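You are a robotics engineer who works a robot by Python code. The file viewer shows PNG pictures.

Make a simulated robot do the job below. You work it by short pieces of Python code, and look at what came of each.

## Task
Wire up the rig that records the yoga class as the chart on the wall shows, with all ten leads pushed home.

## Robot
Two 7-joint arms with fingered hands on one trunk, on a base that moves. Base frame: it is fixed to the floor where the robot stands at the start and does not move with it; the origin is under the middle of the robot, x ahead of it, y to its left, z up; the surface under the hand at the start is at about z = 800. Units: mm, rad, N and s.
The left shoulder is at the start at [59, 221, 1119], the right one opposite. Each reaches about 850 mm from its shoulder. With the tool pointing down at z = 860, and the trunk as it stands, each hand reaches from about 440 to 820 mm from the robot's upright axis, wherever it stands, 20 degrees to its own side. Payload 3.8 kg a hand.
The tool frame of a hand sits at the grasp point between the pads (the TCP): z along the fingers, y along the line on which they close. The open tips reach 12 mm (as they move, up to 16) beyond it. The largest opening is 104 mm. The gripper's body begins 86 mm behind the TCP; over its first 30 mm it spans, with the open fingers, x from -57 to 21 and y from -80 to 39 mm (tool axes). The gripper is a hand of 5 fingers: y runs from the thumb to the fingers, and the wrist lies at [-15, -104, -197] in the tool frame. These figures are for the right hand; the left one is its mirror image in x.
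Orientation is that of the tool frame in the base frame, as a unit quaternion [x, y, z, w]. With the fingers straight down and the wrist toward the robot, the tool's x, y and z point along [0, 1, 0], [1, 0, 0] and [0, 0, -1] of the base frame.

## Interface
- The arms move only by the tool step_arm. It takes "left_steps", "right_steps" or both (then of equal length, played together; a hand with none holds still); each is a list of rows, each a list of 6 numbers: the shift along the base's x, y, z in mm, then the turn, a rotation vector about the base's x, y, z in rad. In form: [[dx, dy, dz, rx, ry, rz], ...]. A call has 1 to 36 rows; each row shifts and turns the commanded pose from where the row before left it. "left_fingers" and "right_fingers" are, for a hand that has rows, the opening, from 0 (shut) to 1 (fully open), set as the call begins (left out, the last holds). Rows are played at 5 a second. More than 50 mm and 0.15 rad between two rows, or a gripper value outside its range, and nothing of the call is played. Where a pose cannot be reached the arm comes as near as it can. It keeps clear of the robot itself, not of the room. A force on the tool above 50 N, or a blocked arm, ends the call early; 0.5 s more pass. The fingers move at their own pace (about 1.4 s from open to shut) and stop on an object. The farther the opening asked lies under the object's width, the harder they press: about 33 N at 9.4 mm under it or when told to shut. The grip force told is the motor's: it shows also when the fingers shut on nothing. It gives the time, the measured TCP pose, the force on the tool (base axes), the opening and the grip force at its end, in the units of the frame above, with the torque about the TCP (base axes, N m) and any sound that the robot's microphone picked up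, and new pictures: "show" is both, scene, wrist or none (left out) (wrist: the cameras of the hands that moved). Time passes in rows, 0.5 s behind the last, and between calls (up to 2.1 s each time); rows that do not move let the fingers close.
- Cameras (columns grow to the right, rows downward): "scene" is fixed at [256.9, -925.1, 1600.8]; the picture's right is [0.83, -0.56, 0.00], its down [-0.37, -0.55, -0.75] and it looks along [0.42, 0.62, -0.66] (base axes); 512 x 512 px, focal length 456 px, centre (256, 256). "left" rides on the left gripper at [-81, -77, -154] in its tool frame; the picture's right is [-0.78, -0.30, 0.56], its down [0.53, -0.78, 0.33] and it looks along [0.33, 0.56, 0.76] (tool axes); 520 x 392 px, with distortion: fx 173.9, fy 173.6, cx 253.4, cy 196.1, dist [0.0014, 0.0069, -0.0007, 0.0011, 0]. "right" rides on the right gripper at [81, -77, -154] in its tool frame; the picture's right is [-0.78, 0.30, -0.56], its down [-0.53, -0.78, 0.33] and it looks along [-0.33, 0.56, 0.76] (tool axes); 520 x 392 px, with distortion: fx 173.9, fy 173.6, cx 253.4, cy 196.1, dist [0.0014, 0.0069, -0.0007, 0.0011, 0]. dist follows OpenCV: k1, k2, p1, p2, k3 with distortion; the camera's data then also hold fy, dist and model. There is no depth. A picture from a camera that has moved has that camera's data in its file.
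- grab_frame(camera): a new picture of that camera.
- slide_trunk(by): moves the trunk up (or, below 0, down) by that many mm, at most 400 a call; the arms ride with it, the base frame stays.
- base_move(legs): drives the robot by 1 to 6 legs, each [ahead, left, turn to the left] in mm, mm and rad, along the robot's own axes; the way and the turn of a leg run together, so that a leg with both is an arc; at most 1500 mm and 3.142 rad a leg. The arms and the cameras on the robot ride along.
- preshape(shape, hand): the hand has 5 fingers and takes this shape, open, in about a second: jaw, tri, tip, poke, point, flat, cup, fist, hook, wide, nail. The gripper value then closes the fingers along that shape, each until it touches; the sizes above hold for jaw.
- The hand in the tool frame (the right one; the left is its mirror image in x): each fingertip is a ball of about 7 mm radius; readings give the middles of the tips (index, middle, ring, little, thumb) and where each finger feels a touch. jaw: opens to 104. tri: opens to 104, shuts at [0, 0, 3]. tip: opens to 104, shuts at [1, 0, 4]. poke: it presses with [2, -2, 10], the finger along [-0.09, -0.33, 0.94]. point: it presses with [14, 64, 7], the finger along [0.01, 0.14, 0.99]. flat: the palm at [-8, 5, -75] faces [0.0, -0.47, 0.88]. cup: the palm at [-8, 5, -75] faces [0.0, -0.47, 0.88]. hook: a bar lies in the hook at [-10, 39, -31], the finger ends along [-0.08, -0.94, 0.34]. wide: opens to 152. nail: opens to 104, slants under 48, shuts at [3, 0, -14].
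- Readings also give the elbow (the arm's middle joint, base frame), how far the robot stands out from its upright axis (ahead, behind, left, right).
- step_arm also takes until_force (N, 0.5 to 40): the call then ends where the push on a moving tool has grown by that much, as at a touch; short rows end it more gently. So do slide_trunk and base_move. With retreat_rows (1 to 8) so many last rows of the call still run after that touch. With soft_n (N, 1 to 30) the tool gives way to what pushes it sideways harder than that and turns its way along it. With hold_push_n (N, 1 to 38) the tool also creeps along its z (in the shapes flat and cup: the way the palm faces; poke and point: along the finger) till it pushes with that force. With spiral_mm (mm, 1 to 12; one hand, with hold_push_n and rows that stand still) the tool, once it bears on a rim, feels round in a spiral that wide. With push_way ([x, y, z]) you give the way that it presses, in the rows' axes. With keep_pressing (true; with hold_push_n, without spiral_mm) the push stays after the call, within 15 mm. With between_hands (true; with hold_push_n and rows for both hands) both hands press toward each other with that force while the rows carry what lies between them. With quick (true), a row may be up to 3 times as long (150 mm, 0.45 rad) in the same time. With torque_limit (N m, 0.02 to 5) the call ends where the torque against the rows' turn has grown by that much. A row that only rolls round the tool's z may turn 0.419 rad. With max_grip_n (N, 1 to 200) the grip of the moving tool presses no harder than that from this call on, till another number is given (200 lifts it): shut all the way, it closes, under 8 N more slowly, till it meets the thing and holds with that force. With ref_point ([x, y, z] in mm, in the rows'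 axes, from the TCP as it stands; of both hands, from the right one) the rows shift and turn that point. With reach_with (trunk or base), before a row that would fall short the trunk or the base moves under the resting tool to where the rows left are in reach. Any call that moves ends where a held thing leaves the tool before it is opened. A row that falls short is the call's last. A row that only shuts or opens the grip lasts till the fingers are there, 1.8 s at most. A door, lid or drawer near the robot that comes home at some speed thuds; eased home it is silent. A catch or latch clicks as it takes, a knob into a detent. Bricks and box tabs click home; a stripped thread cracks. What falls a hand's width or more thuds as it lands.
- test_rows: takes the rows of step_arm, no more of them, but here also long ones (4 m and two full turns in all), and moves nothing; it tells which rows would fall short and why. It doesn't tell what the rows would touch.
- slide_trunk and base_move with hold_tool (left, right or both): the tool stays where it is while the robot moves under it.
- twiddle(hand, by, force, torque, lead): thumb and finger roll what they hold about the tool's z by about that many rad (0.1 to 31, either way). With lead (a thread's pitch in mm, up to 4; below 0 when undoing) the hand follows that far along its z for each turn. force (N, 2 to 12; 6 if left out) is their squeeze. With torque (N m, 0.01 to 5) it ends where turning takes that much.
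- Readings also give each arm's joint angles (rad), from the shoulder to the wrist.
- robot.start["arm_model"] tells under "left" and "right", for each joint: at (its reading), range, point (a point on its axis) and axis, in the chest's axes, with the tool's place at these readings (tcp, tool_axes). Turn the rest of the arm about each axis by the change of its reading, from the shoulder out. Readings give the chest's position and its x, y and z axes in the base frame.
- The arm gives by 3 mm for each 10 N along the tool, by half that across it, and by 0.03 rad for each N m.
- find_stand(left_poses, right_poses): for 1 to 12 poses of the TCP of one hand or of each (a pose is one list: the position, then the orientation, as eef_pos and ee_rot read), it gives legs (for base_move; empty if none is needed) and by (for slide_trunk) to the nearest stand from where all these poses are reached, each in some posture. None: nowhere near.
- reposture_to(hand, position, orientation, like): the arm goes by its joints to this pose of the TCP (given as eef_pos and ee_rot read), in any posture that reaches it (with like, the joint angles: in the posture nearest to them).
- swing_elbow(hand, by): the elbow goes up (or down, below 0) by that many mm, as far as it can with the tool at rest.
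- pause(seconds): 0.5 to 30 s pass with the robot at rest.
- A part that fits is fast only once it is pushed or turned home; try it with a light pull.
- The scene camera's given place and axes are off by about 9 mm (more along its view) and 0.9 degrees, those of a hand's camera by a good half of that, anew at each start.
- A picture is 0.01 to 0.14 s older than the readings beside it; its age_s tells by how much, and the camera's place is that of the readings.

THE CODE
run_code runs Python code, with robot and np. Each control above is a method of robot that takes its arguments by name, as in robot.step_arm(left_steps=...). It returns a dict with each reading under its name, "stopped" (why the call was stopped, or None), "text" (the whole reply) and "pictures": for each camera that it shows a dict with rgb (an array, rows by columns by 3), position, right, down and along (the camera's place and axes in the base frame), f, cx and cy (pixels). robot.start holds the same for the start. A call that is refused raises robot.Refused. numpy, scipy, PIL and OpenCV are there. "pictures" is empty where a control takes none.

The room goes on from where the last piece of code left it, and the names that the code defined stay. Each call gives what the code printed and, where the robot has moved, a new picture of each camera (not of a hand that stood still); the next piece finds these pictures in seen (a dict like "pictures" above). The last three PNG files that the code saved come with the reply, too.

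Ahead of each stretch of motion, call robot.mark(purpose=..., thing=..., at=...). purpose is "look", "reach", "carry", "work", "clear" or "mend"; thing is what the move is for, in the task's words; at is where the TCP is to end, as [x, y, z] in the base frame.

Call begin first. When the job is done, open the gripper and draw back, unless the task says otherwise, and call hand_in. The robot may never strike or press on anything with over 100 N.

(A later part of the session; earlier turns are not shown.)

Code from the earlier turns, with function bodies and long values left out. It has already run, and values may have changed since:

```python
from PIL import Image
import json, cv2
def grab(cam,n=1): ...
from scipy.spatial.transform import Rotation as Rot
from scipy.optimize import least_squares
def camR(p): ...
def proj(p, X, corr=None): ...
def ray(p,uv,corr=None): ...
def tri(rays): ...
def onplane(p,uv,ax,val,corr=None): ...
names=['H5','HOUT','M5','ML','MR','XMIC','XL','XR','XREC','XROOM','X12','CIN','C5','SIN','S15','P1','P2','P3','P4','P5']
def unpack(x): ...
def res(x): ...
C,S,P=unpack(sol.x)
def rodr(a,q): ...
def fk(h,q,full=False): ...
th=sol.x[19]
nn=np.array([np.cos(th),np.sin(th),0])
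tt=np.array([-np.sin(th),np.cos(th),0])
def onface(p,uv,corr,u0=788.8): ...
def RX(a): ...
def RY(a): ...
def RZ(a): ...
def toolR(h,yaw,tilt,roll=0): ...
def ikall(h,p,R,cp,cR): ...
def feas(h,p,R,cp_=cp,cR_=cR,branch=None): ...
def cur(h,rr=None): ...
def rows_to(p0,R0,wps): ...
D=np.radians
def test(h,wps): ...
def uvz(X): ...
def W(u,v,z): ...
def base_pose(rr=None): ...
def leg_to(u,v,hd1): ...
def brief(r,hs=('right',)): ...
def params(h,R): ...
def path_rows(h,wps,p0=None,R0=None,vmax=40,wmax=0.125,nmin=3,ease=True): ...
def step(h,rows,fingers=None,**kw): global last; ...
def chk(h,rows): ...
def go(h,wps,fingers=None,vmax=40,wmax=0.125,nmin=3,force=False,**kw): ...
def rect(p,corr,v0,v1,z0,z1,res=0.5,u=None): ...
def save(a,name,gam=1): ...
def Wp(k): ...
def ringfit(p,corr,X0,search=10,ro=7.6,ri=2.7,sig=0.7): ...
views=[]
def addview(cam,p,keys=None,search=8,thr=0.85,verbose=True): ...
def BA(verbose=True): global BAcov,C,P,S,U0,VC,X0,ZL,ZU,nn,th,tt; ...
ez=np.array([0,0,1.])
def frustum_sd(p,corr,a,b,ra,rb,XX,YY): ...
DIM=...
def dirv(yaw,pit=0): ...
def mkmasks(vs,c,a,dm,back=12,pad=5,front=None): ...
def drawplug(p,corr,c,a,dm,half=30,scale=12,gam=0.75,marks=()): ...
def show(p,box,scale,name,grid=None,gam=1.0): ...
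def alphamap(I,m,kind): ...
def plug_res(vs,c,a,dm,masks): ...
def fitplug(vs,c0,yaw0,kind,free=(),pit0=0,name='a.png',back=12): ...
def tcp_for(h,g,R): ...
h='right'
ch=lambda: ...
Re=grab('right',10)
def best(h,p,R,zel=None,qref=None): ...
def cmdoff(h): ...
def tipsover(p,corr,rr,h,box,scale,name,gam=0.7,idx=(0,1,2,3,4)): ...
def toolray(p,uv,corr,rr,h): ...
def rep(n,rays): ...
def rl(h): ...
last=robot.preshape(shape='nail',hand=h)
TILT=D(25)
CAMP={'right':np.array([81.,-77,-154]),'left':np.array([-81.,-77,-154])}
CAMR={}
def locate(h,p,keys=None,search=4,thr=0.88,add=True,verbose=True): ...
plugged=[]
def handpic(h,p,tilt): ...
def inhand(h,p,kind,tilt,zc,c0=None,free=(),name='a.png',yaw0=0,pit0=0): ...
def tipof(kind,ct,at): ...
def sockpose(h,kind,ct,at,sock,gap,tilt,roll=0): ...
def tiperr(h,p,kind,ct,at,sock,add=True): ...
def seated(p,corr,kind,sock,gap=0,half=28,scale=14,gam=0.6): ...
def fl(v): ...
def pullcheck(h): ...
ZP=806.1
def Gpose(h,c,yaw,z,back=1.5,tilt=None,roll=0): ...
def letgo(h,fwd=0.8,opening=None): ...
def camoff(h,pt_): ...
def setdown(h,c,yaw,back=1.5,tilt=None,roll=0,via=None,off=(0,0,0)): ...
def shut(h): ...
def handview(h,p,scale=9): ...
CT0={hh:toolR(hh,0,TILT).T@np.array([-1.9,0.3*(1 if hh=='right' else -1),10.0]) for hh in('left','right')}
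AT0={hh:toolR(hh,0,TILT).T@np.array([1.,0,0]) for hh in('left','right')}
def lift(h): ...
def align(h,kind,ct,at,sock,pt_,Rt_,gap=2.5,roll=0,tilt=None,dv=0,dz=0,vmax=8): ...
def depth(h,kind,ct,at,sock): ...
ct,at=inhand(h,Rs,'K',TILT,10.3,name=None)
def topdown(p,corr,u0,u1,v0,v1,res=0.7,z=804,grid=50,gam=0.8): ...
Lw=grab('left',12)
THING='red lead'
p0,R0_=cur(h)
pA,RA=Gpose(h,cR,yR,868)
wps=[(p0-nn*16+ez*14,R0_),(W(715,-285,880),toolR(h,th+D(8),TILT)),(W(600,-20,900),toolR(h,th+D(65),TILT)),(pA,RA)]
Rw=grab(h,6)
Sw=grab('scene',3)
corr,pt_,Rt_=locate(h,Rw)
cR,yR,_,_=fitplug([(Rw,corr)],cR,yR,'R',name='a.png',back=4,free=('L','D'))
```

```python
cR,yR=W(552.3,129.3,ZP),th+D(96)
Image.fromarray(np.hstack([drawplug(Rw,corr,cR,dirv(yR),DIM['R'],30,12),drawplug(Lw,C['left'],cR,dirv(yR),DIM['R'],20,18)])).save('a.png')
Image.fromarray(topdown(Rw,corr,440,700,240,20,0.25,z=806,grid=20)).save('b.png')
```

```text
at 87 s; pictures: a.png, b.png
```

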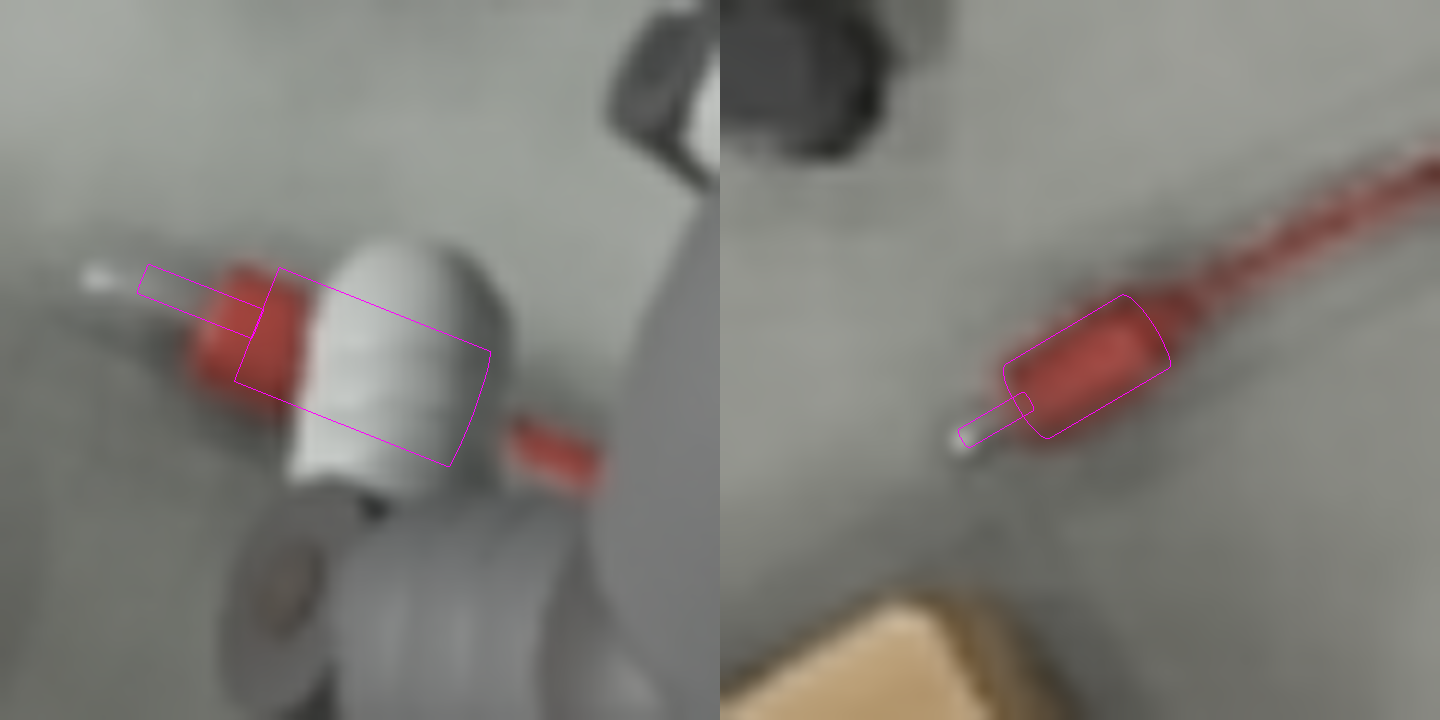

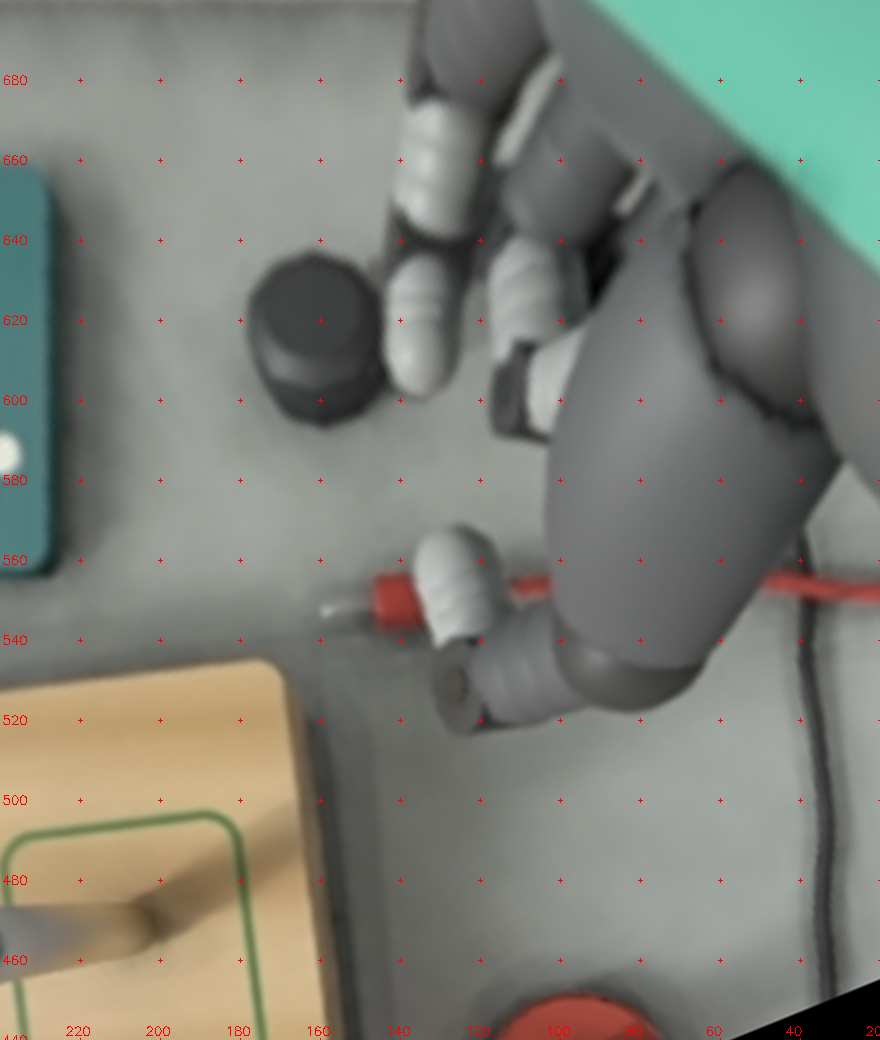

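```python
cR,yR=W(551.2,134.3,ZP),th+D(91)
setdown(h,cR,yR,back=2)
Rw=grab(h,4)
Image.fromarray(np.hstack([handview(h,Rw),show(Rw,(190,130,330,295),810/165,None,None,0.7)[:810]])).save('a.png')
```

```text
5 every row is in reach
t 88.2 stopped None
right [527.6 211.4 797.9] uvz [552.07 135.19 797.9 ] F [0.0, 0.0, -0.5] T [0.02, -0.03, 0.01] gap 25.5 grip 0.1 q [1.098, 0.452, -1.347, 1.834, 0.429, -1.103, 1.553] elbow [375.3, -224.7, 958.4]
  > right joints allow a turn about the tool's z of: [2.094, -0.873]
t 89.5 stopped None
right [528.5 211.5 793.8] uvz [552.97 135.16 793.8 ] F [-0.8, 1.2, 3.7] T [-0.05, -0.01, 0.03] gap 25.5 grip 0.0 q [1.091, 0.45, -1.349, 1.827, 0.421, -1.093, 1.553] elbow [371.9, -221.3, 955.3]
  > right joints allow a turn about the tool's z of: [2.269, -0.873]
['mean force: [0.23, -0.04, 1.2]', 'fingertips: [[2.1, 20.2, -13.9], [-7.7, -3.7, -47.6], [-24.7, -7.0, -54.7], [-36.4, -7.8, -61.9], [2.1, -20.8, -14.4]]', 'touch: [[-3.2, 19.0, -7.8], -, -, -, [-2.1, -23.5, -9.0]]']
G [551.55 131.22 807.44]
at 90 s; pictures: scene, right, a.png
```

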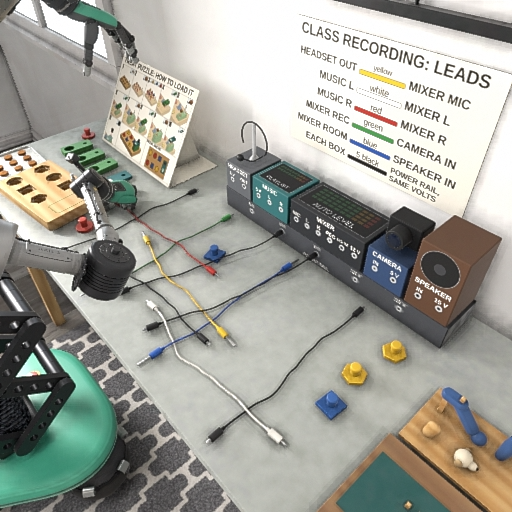

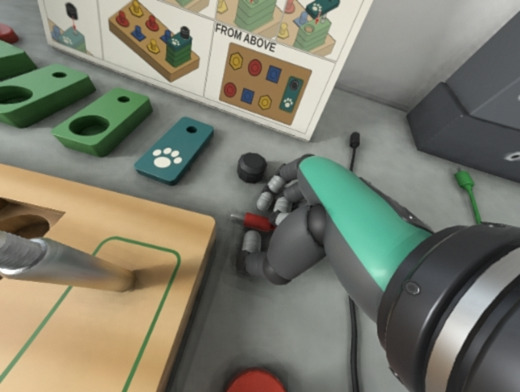

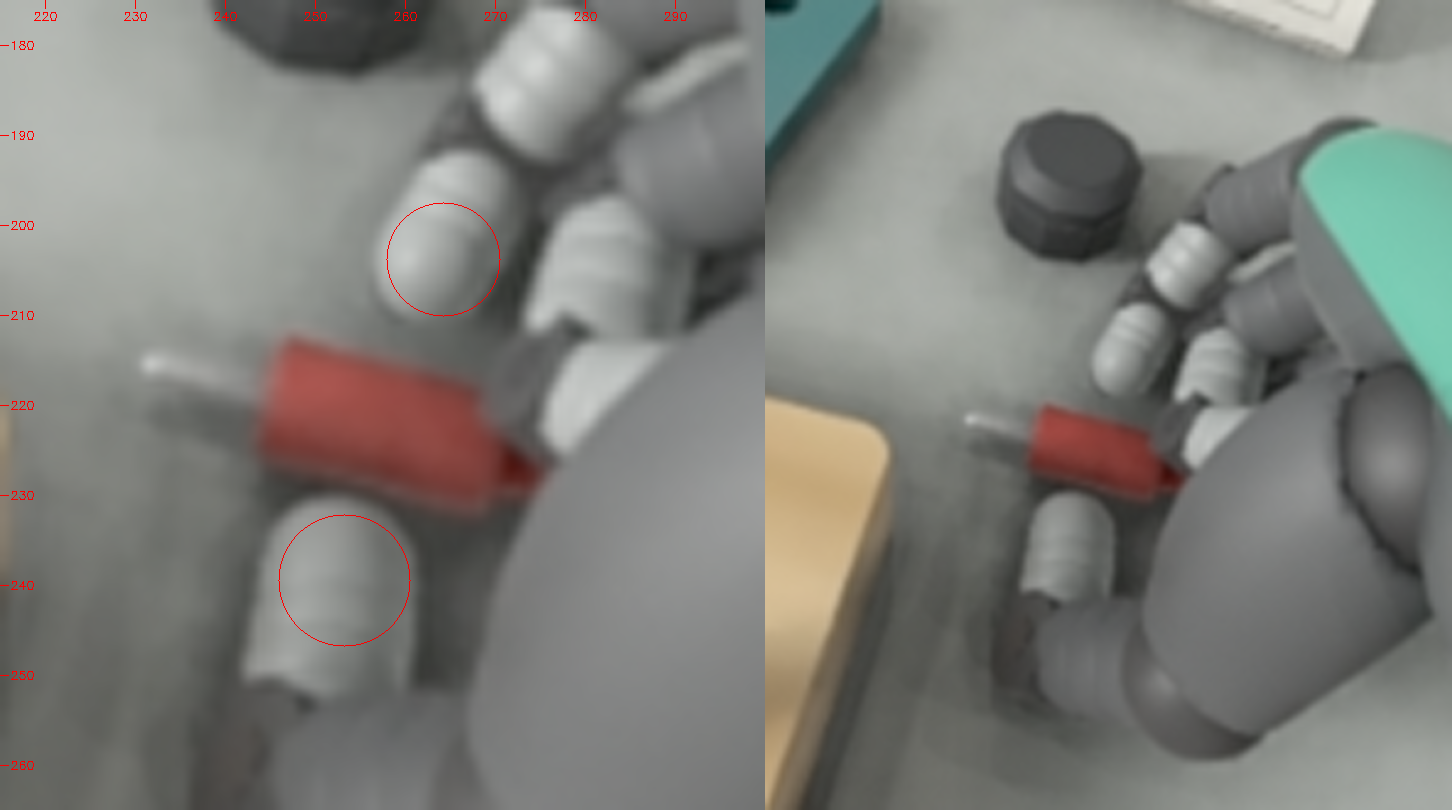

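```python
DIM['R'].update(pl=14); DIM['W'].update(pl=14)
shut(h)
pT,RT=sockpose(h,'R',CT0[h],AT0[h],'MR',14,TILT)
robot.mark(purpose='carry',thing=THING,at=fl(pT))
gp=lift(h)
if 5<gp<13:
    p0,R0_=cur(h)
    go(h,[(W(562,105,870),R0_),(W(605,10,930),toolR(h,th+D(68),TILT)),(W(680,-160,970),toolR(h,th+D(30),TILT)),(W(728,-290,925),RT),(pT,RT)],vmax=34,fingers=0.0,max_grip_n=10); rl(h)
    Rs=grab(h,6)
    ct,at=inhand(h,Rs,'R',TILT,10.5)
    pt_,Rt_,e=tiperr(h,Rs,'R',ct,at,'MR')
```

```text
t 91.0 stopped None
right [528.8 211.3 793.3] uvz [553.24 134.92 793.3 ] F [0.6, -0.2, 3.4] T [0.0, -0.02, -0.01] gap 8.6 grip 4.8 q [1.091, 0.449, -1.351, 1.826, 0.419, -1.094, 1.553] elbow [372.1, -225.5, 957.5]
  > right joints allow a turn about the tool's z of: [2.269, -0.873]
['mean force: [0.09, -0.15, 3.1]', 'fingertips: [[3.9, 9.9, -14.5], [-8.1, -3.6, -52.6], [-25.0, -6.5, -59.4], [-35.9, -8.2, -65.9], [2.8, -14.0, -16.2]]', 'touch: [[1.8, 7.0, -11.7], -, -, -, [2.8, -7.6, -14.3]]']
G [551.8  130.96 806.93]
t 92.0 stopped None
right [526.7 213.4 813.5] uvz [551.46 137.29 813.5 ] F [-0.1, -0.6, 0.0] T [0.0, 0.0, 0.01] gap 8.5 grip 2.8 q [1.112, 0.45, -1.326, 1.857, 0.452, -1.136, 1.543] elbow [374.7, -223.3, 964.4]
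  > right joints allow a turn about the tool's z of: [2.094, -0.873]
['fingertips: [[3.0, 9.8, -14.5], [-7.9, -3.0, -54.4], [-25.1, -6.5, -61.9], [-36.0, -7.3, -67.7], [3.2, -13.4, -15.4]]', 'touch: [[3.3, 5.0, -14.3], -, -, -, [2.6, -7.9, -14.3]]']
19 every row is in reach
t 96.4 stopped None
right [ 788.2 -202.3  889.3] uvz [ 751.96 -311.02  889.3 ] F [-0.5, 0.0, -0.3] T [0.01, 0.0, 0.0] gap 7.6 grip 4.3 q [1.325, 0.641, -1.049, 1.206, 0.407, -1.611, 2.108] elbow [390.6, -275.1, 1033.5]
  > right joints allow a turn about the tool's z of: [0.873, -1.745]
['fingertips: [[3.0, 9.8, -14.5], [-7.9, -2.3, -58.9], [-24.9, -4.1, -65.3], [-37.3, -5.1, -70.6], [2.8, -12.9, -14.8]]', 'touch: [[3.3, 5.2, -12.8], -, -, -, [3.0, -7.3, -14.7]]']
in hand (level frame) [-2.49 -0.23 10.5 ] rel G [ 1.34 -1.73 -3.16] yaw 3.0 rms 0.23
locate: no rings
tip - socket (u,v,z) [-14.35  -0.76  -0.26] axis yaw,pitch [ 3.3  -0.18]
at 96 s; pictures: scene, right, a.png
```

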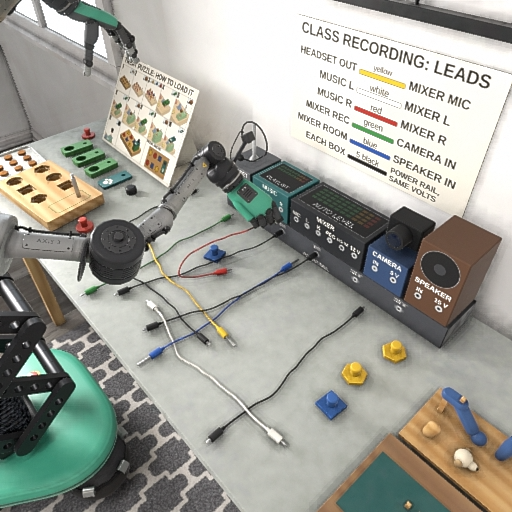

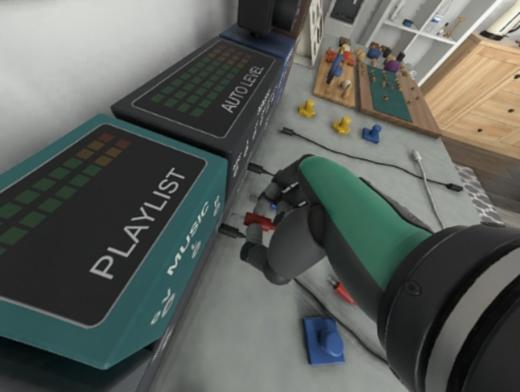

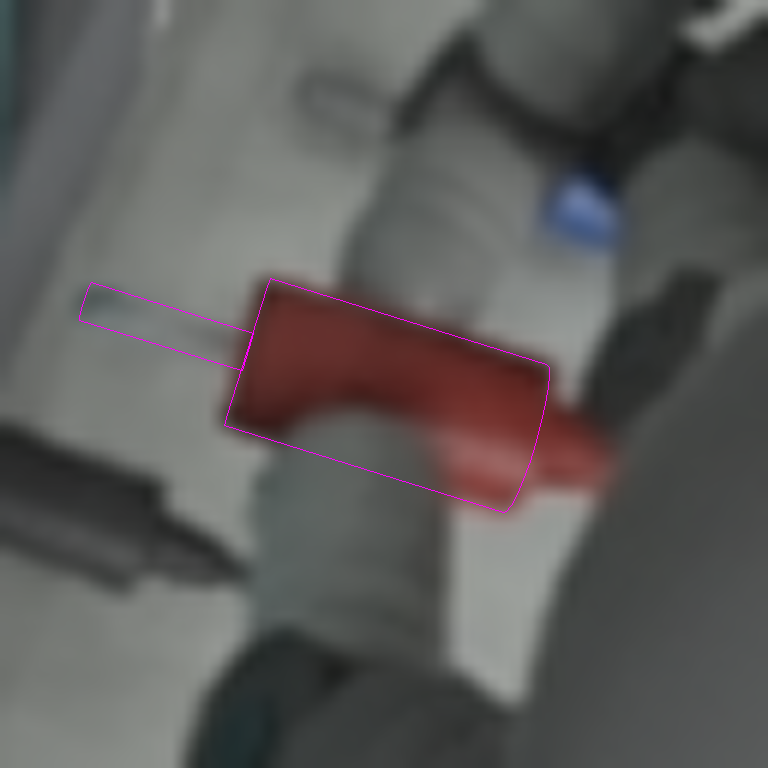

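```python
for k in ['M5','ML','MR','XMIC','XL','XR']:
    f=ringfit(Rs,C[h],S[k],3); print(k,None if f is None else (f[1].round(2),f[2],f[3].round(2)))
a=show(Rs,(140,130,270,340),7,None,10,0.7)
for k in names:
    q=(proj(Rs,S[k],C[h])[0]-[140,130])*7; cv2.drawMarker(a,(int(q[0]),int(q[1])),(255,0,0),cv2.MARKER_CROSS,10,1)
Image.fromarray(a).save('a.png')
```

```text
M5 (np.float64(0.97), array([-0.25,  6.64]), np.float64(0.63))
ML (np.float64(0.98), array([1.65, 6.96]), np.float64(0.74))
MR (np.float64(0.98), array([3.44, 7.02]), np.float64(0.72))
XMIC (np.float64(0.97), array([6.44, 7.57]), np.float64(0.69))
XL (np.float64(0.96), array([6.91, 6.63]), np.float64(0.52))
XR (np.float64(0.95), array([8.38, 6.9 ]), np.float64(0.58))
at 96 s; pictures: a.png
```

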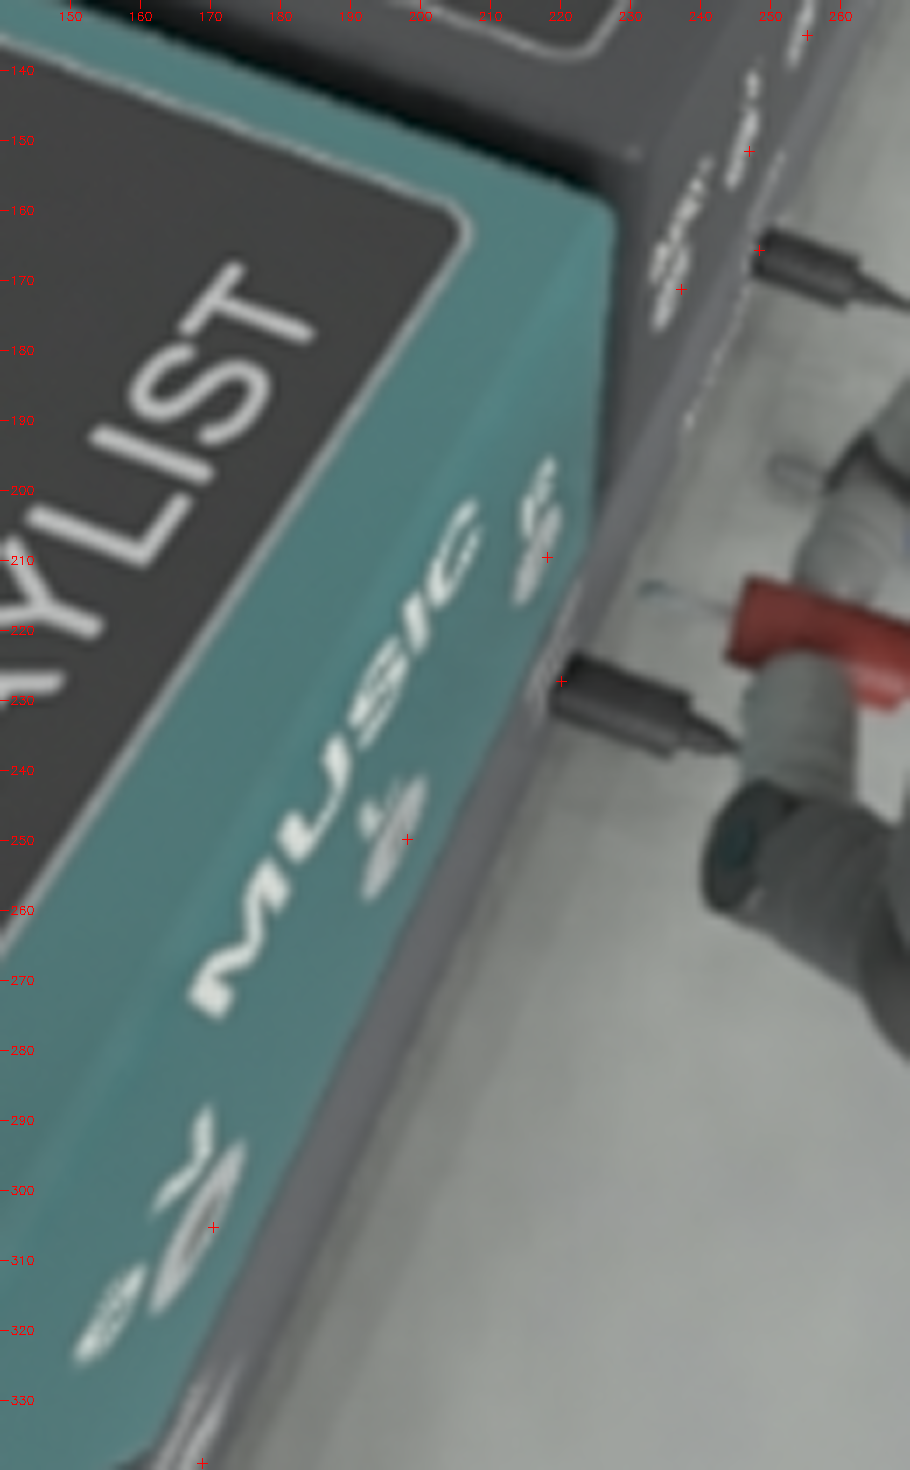

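```python
def locate(h,p,keys=None,search=4,thr=0.9,add=True,verbose=True):
    o={}
    for k in keys or [n for n in names if n not in plugged]:
        if np.linalg.norm(S[k]-p['position'])>380: continue
        try: f=ringfit(p,C[h],S[k],search)
        except Exception: f=None
        if f is not None and f[1]>thr and np.linalg.norm(f[0]-proj(p,S[k],C[h])[0])<4+500/np.linalg.norm(S[k]-p['position']): o[k]=f[0]
    e=np.zeros(6)
    for it in range(3):
        if not o: break
        ks=list(o); XS=np.array([S[k] for k in ks]); UV=np.array([o[k] for k in ks])
        s_=least_squares(lambda e:np.r_[((proj(p,XS,C[h]+e)-UV)/0.2).ravel(),e/[.9,.9,.9,.0025,.0025,.0025]],e,x_scale=[1,1,1,.003,.003,.003],loss='soft_l1',f_scale=2); e=s_.x
        rs=np.linalg.norm(s_.fun[:-6].reshape(-1,2)*.2,axis=1)
        if rs.max()<0.6: break
        o.pop(ks[int(rs.argmax())])
    if o:
        if verbose: print('locate',list(o),'e',np.r_[e[:3],e[3:]*1e3].round(1),'res',rs.max().round(2))
        if add and len(o)>=4: views.append(dict(cam=h,p=p,o=o,e=e))
    else:
        e=np.zeros(6)
        if verbose: print('locate: no rings')
    corr=C[h]+e; Rc_=camR(p); cpos=p['position']+Rc_@corr[:3]; Rt=Rc_@Rot.from_rotvec(corr[3:]).as_matrix()
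    Rtool=Rt@Rot.from_rotvec(C[h][3:]).as_matrix().T@CAMR[h].T
    ptool=cpos-Rtool@(CAMP[h]+CAMR[h]@C[h][:3])
    return corr,ptool,Rtool
ct,at=inhand(h,Rs,'R',TILT,11.2,name=None)
pt_,Rt_,e=tiperr(h,Rs,'R',ct,at,'MR')
pT,RT=align(h,'R',ct,at,'MR',pt_,Rt_)
Rs=grab(h,4); ct,at=inhand(h,Rs,'R',TILT,11.2,name=None); pt_,Rt_,e=tiperr(h,Rs,'R',ct,at,'MR',add=False); depth(h,'R',ct,at,'MR')
```

```text
in hand (level frame) [-2.5   0.14 11.2 ] rel G [ 1.34 -1.36 -2.46] yaw 2.9 rms 0.24
locate ['M5', 'ML', 'MR', 'XMIC', 'XL', 'XR', 'XREC', 'X12', 'P1'] e [ 0.8  0.6  0.3  1.1  2.6 -1.3] res 0.38
tip - socket (u,v,z) [-15.71  -0.72   0.16] axis yaw,pitch [ 3.14 -0.32]
t 97.6 stopped None
right [ 801.2 -197.8  891. ] uvz [ 765.47 -308.39  891.  ] F [-1.3, -0.8, 0.1] T [0.0, -0.02, -0.01] gap 8.2 grip 3.8 q [1.358, 0.564, -1.051, 1.08, 0.38, -1.604, 2.126] elbow [401.2, -253.4, 1037.0]
  > right joints allow a turn about the tool's z of: [0.524, -1.745]
in hand (level frame) [-2.59  0.1  11.2 ] rel G [ 1.24 -1.4  -2.46] yaw 3.2 rms 0.25
locate ['M5', 'ML', 'MR', 'XR', 'P1'] e [ 0.6 -0.1  0.9  0.7  0.7 -1.4] res 0.47
tip - socket (u,v,z) [-1.67 -0.56  0.56] axis yaw,pitch [0.47 0.27]
tip by readings [-0.63  0.66  1.39]
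at 98 s; pictures: scene, right
```

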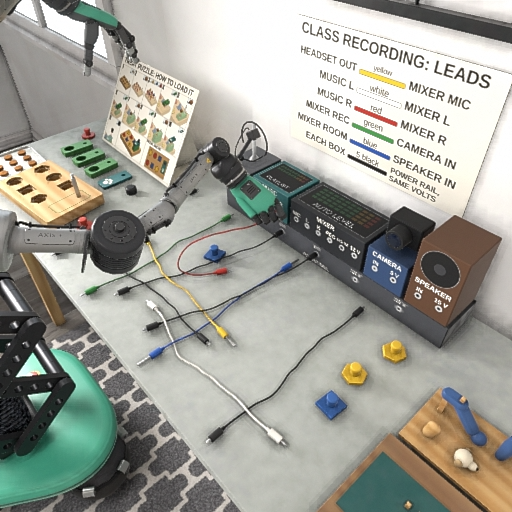

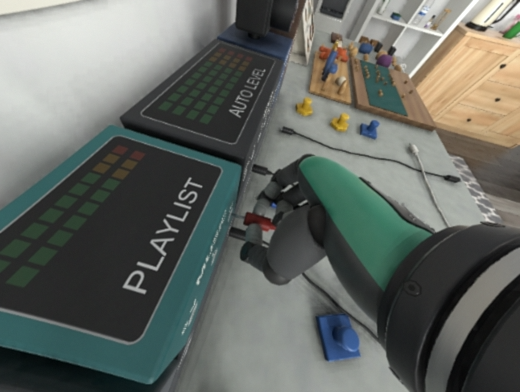

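```python
def ease(h,kind,ct,at,sock,e,n=8,F=4,dz=0.5):
    d=-tt*e[1]-ez*(e[2]-dz)
    step(h,[list(d)+[0,0,0]]+[[0]*6]*n,hold_push_n=F,push_way=fl(nn)); rl(h); return depth(h,kind,ct,at,sock)
dd=ease(h,'R',ct,at,'MR',e)
Image.fromarray(handview(h,grab(h,3))).save('a.png')
```

```text
t 100.1 stopped None
right [ 806.  -196.8  890.2] uvz [ 770.36 -308.08  890.2 ] F [-2.9, -0.6, -0.5] T [0.01, -0.06, 0.0] gap 8.0 grip 6.9 q [1.368, 0.543, -1.051, 1.044, 0.375, -1.59, 2.119] elbow [406.0, -248.7, 1037.1]
  > right joints allow a turn about the tool's z of: [0.524, -1.745]
['mean force: [-1.3, -0.33, -0.03]', 'fingertips: [[3.0, 10.5, -12.9], [-8.4, -3.0, -57.3], [-24.9, -4.8, -65.2], [-37.0, -6.0, -69.6], [3.4, -13.2, -16.0]]', 'touch: [[3.4, 5.3, -13.0], -, -, -, [3.0, -7.0, -14.0]]']
tip by readings [4.26 0.98 0.59]
at 100 s; pictures: scene, right, a.png
```

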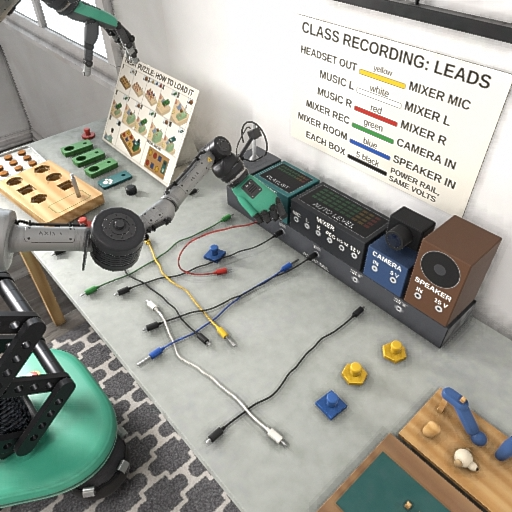

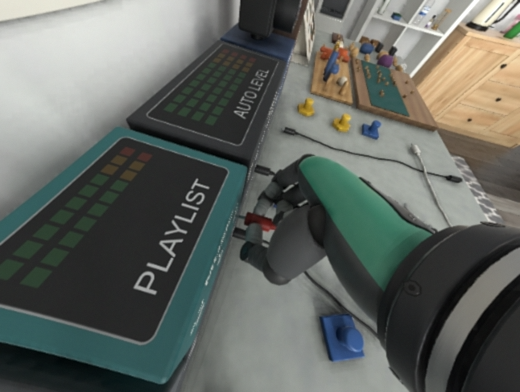

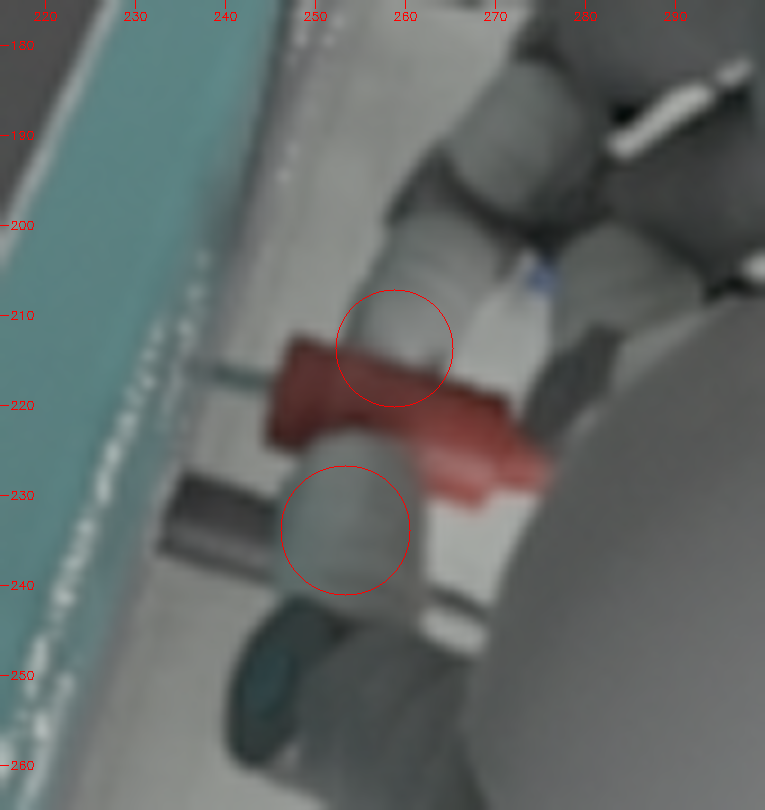

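```python
def home(h,kind,ct,at,sock,n=9,F=15):
    step(h,[[0]*6]*n,hold_push_n=F,push_way=fl(nn),max_grip_n=20); rl(h); depth(h,kind,ct,at,sock)
    return 'snap' in last['text'] or 'click' in last['text']
ok=home(h,'R',ct,at,'MR')
Image.fromarray(handview(h,grab(h,3))).save('a.png')
```

```text
t 102.3 stopped None
right [ 813.1 -197.1  891. ] uvz [ 777.35 -309.37  891.  ] F [-10.9, -1.8, -2.0] T [0.02, -0.09, -0.01] gap 6.6 grip 20.0 q [1.386, 0.508, -1.052, 0.972, 0.368, -1.564, 2.105] elbow [407.4, -237.0, 1042.0]
  > right joints allow a turn about the tool's z of: [0.349, -1.745]
['mean force: [-7.21, -1.32, -0.56]', 'fingertips: [[5.1, 10.0, -13.1], [-8.3, -2.3, -58.3], [-25.6, -4.0, -66.3], [-37.1, -6.8, -70.4], [0.8, -11.2, -15.3]]', 'touch: [[4.7, 5.3, -10.8], -, -, -, [3.8, -8.0, -11.5]]']
tip by readings [11.23 -0.35  1.43]
at 102 s; pictures: scene, right, a.png
```

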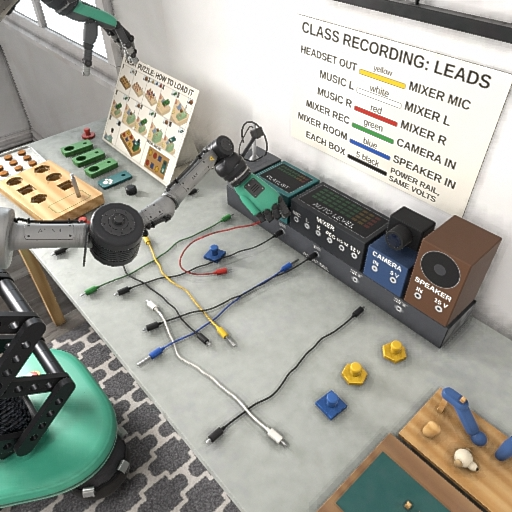

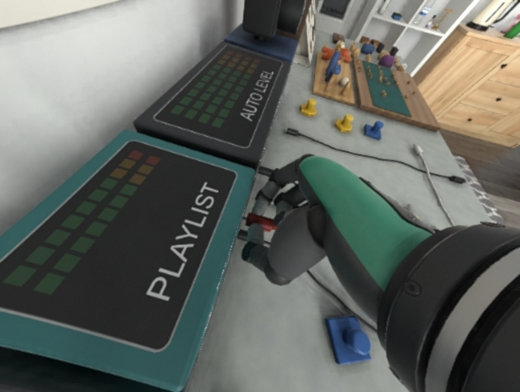

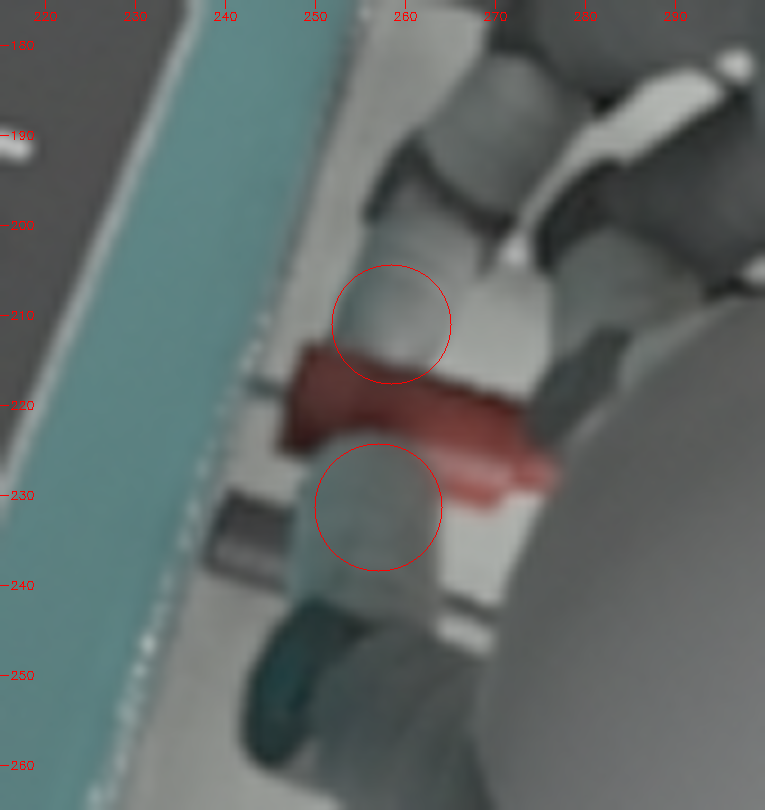

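```python
ok=home(h,'R',ct,at,'MR',n=8,F=18)
Image.fromarray(handview(h,grab(h,3))).save('a.png')
```

```text
t 104.1 stopped None
right [ 816.3 -195.6  890. ] uvz [ 780.73 -308.33  890.  ] F [-14.1, -0.4, -2.1] T [0.02, -0.21, 0.0] gap 6.7 grip 19.5 q [1.398, 0.482, -1.054, 0.922, 0.363, -1.545, 2.093] elbow [405.2, -231.2, 1040.6]
  > right joints allow a turn about the tool's z of: [0.349, -1.745]
  > heard: snap
['mean force: [-11.84, -1.0, -1.44]', 'fingertips: [[5.1, 10.0, -13.1], [-8.3, -2.3, -58.3], [-25.6, -4.0, -66.3], [-37.1, -6.8, -70.4], [1.6, -12.1, -16.5]]', 'touch: [[4.2, 4.6, -10.6], -, -, -, [4.2, -8.2, -12.3]]']
tip by readings [14.68  0.73  0.29]
at 104 s; pictures: scene, right, a.png
```

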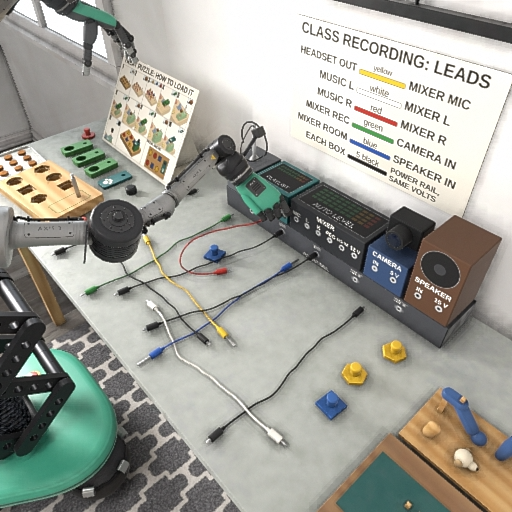

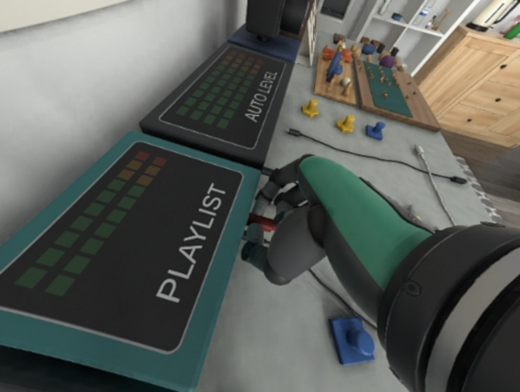

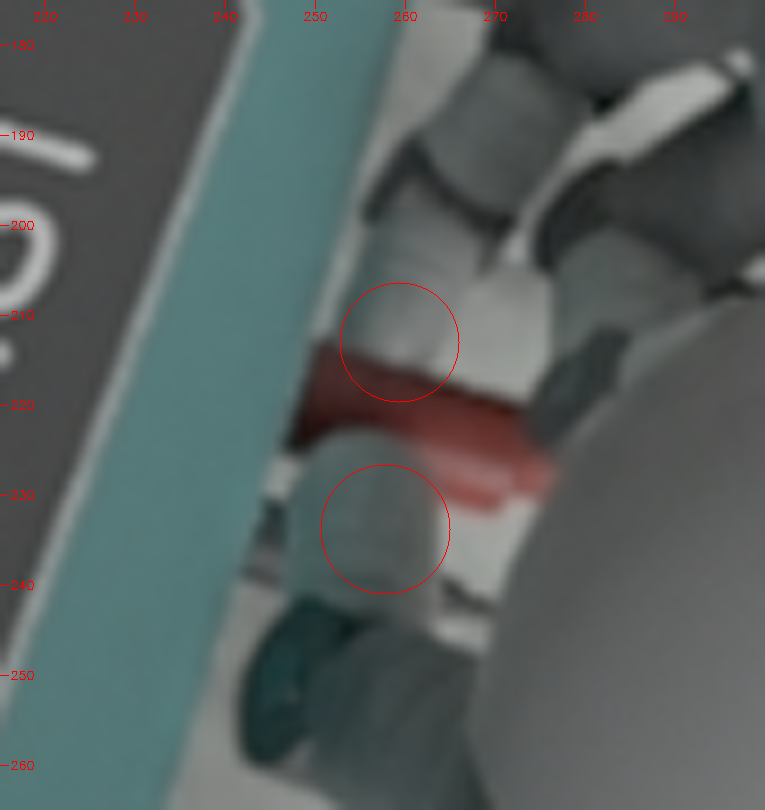

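```python
pullcheck(h); plugged.append('MR'); letgo(h)
Lw=grab('left',12); Sw=grab('scene',4); Rw=grab(h,4)
show(Re,(50,40,210,170),8,'a.png',10,0.6)
show(Sw,(195,115,295,235),11,'b.png',10,0.7)
Image.fromarray(topdown(Sw,C['scene'],280,800,100,-800,0.6)).save('c.png')
```

```text
t 105.5 stopped None
right [ 814.5 -194.6  889.9] uvz [ 779.09 -307.09  889.9 ] F [4.9, 0.8, -2.1] T [0.04, 0.06, 0.09] gap 6.3 grip 19.8 q [1.382, 0.508, -1.045, 0.979, 0.365, -1.566, 2.098] elbow [405.6, -240.2, 1037.5]
  > right joints allow a turn about the tool's z of: [0.524, -1.745]
moved back 1.6 mean F [-0.51, -0.62, -1.52]
t 107.2 stopped None
right [ 812.  -195.4  890.6] uvz [ 776.5  -307.53  890.6 ] F [-0.2, 0.2, -0.1] T [0.03, -0.02, -0.03] gap 25.5 grip 0.1 q [1.381, 0.51, -1.044, 0.983, 0.361, -1.569, 2.101] elbow [405.6, -240.2, 1037.5]
  > right joints allow a turn about the tool's z of: [0.524, -1.745]
at 107 s; pictures: scene, right, a.png, b.png, c.png
```

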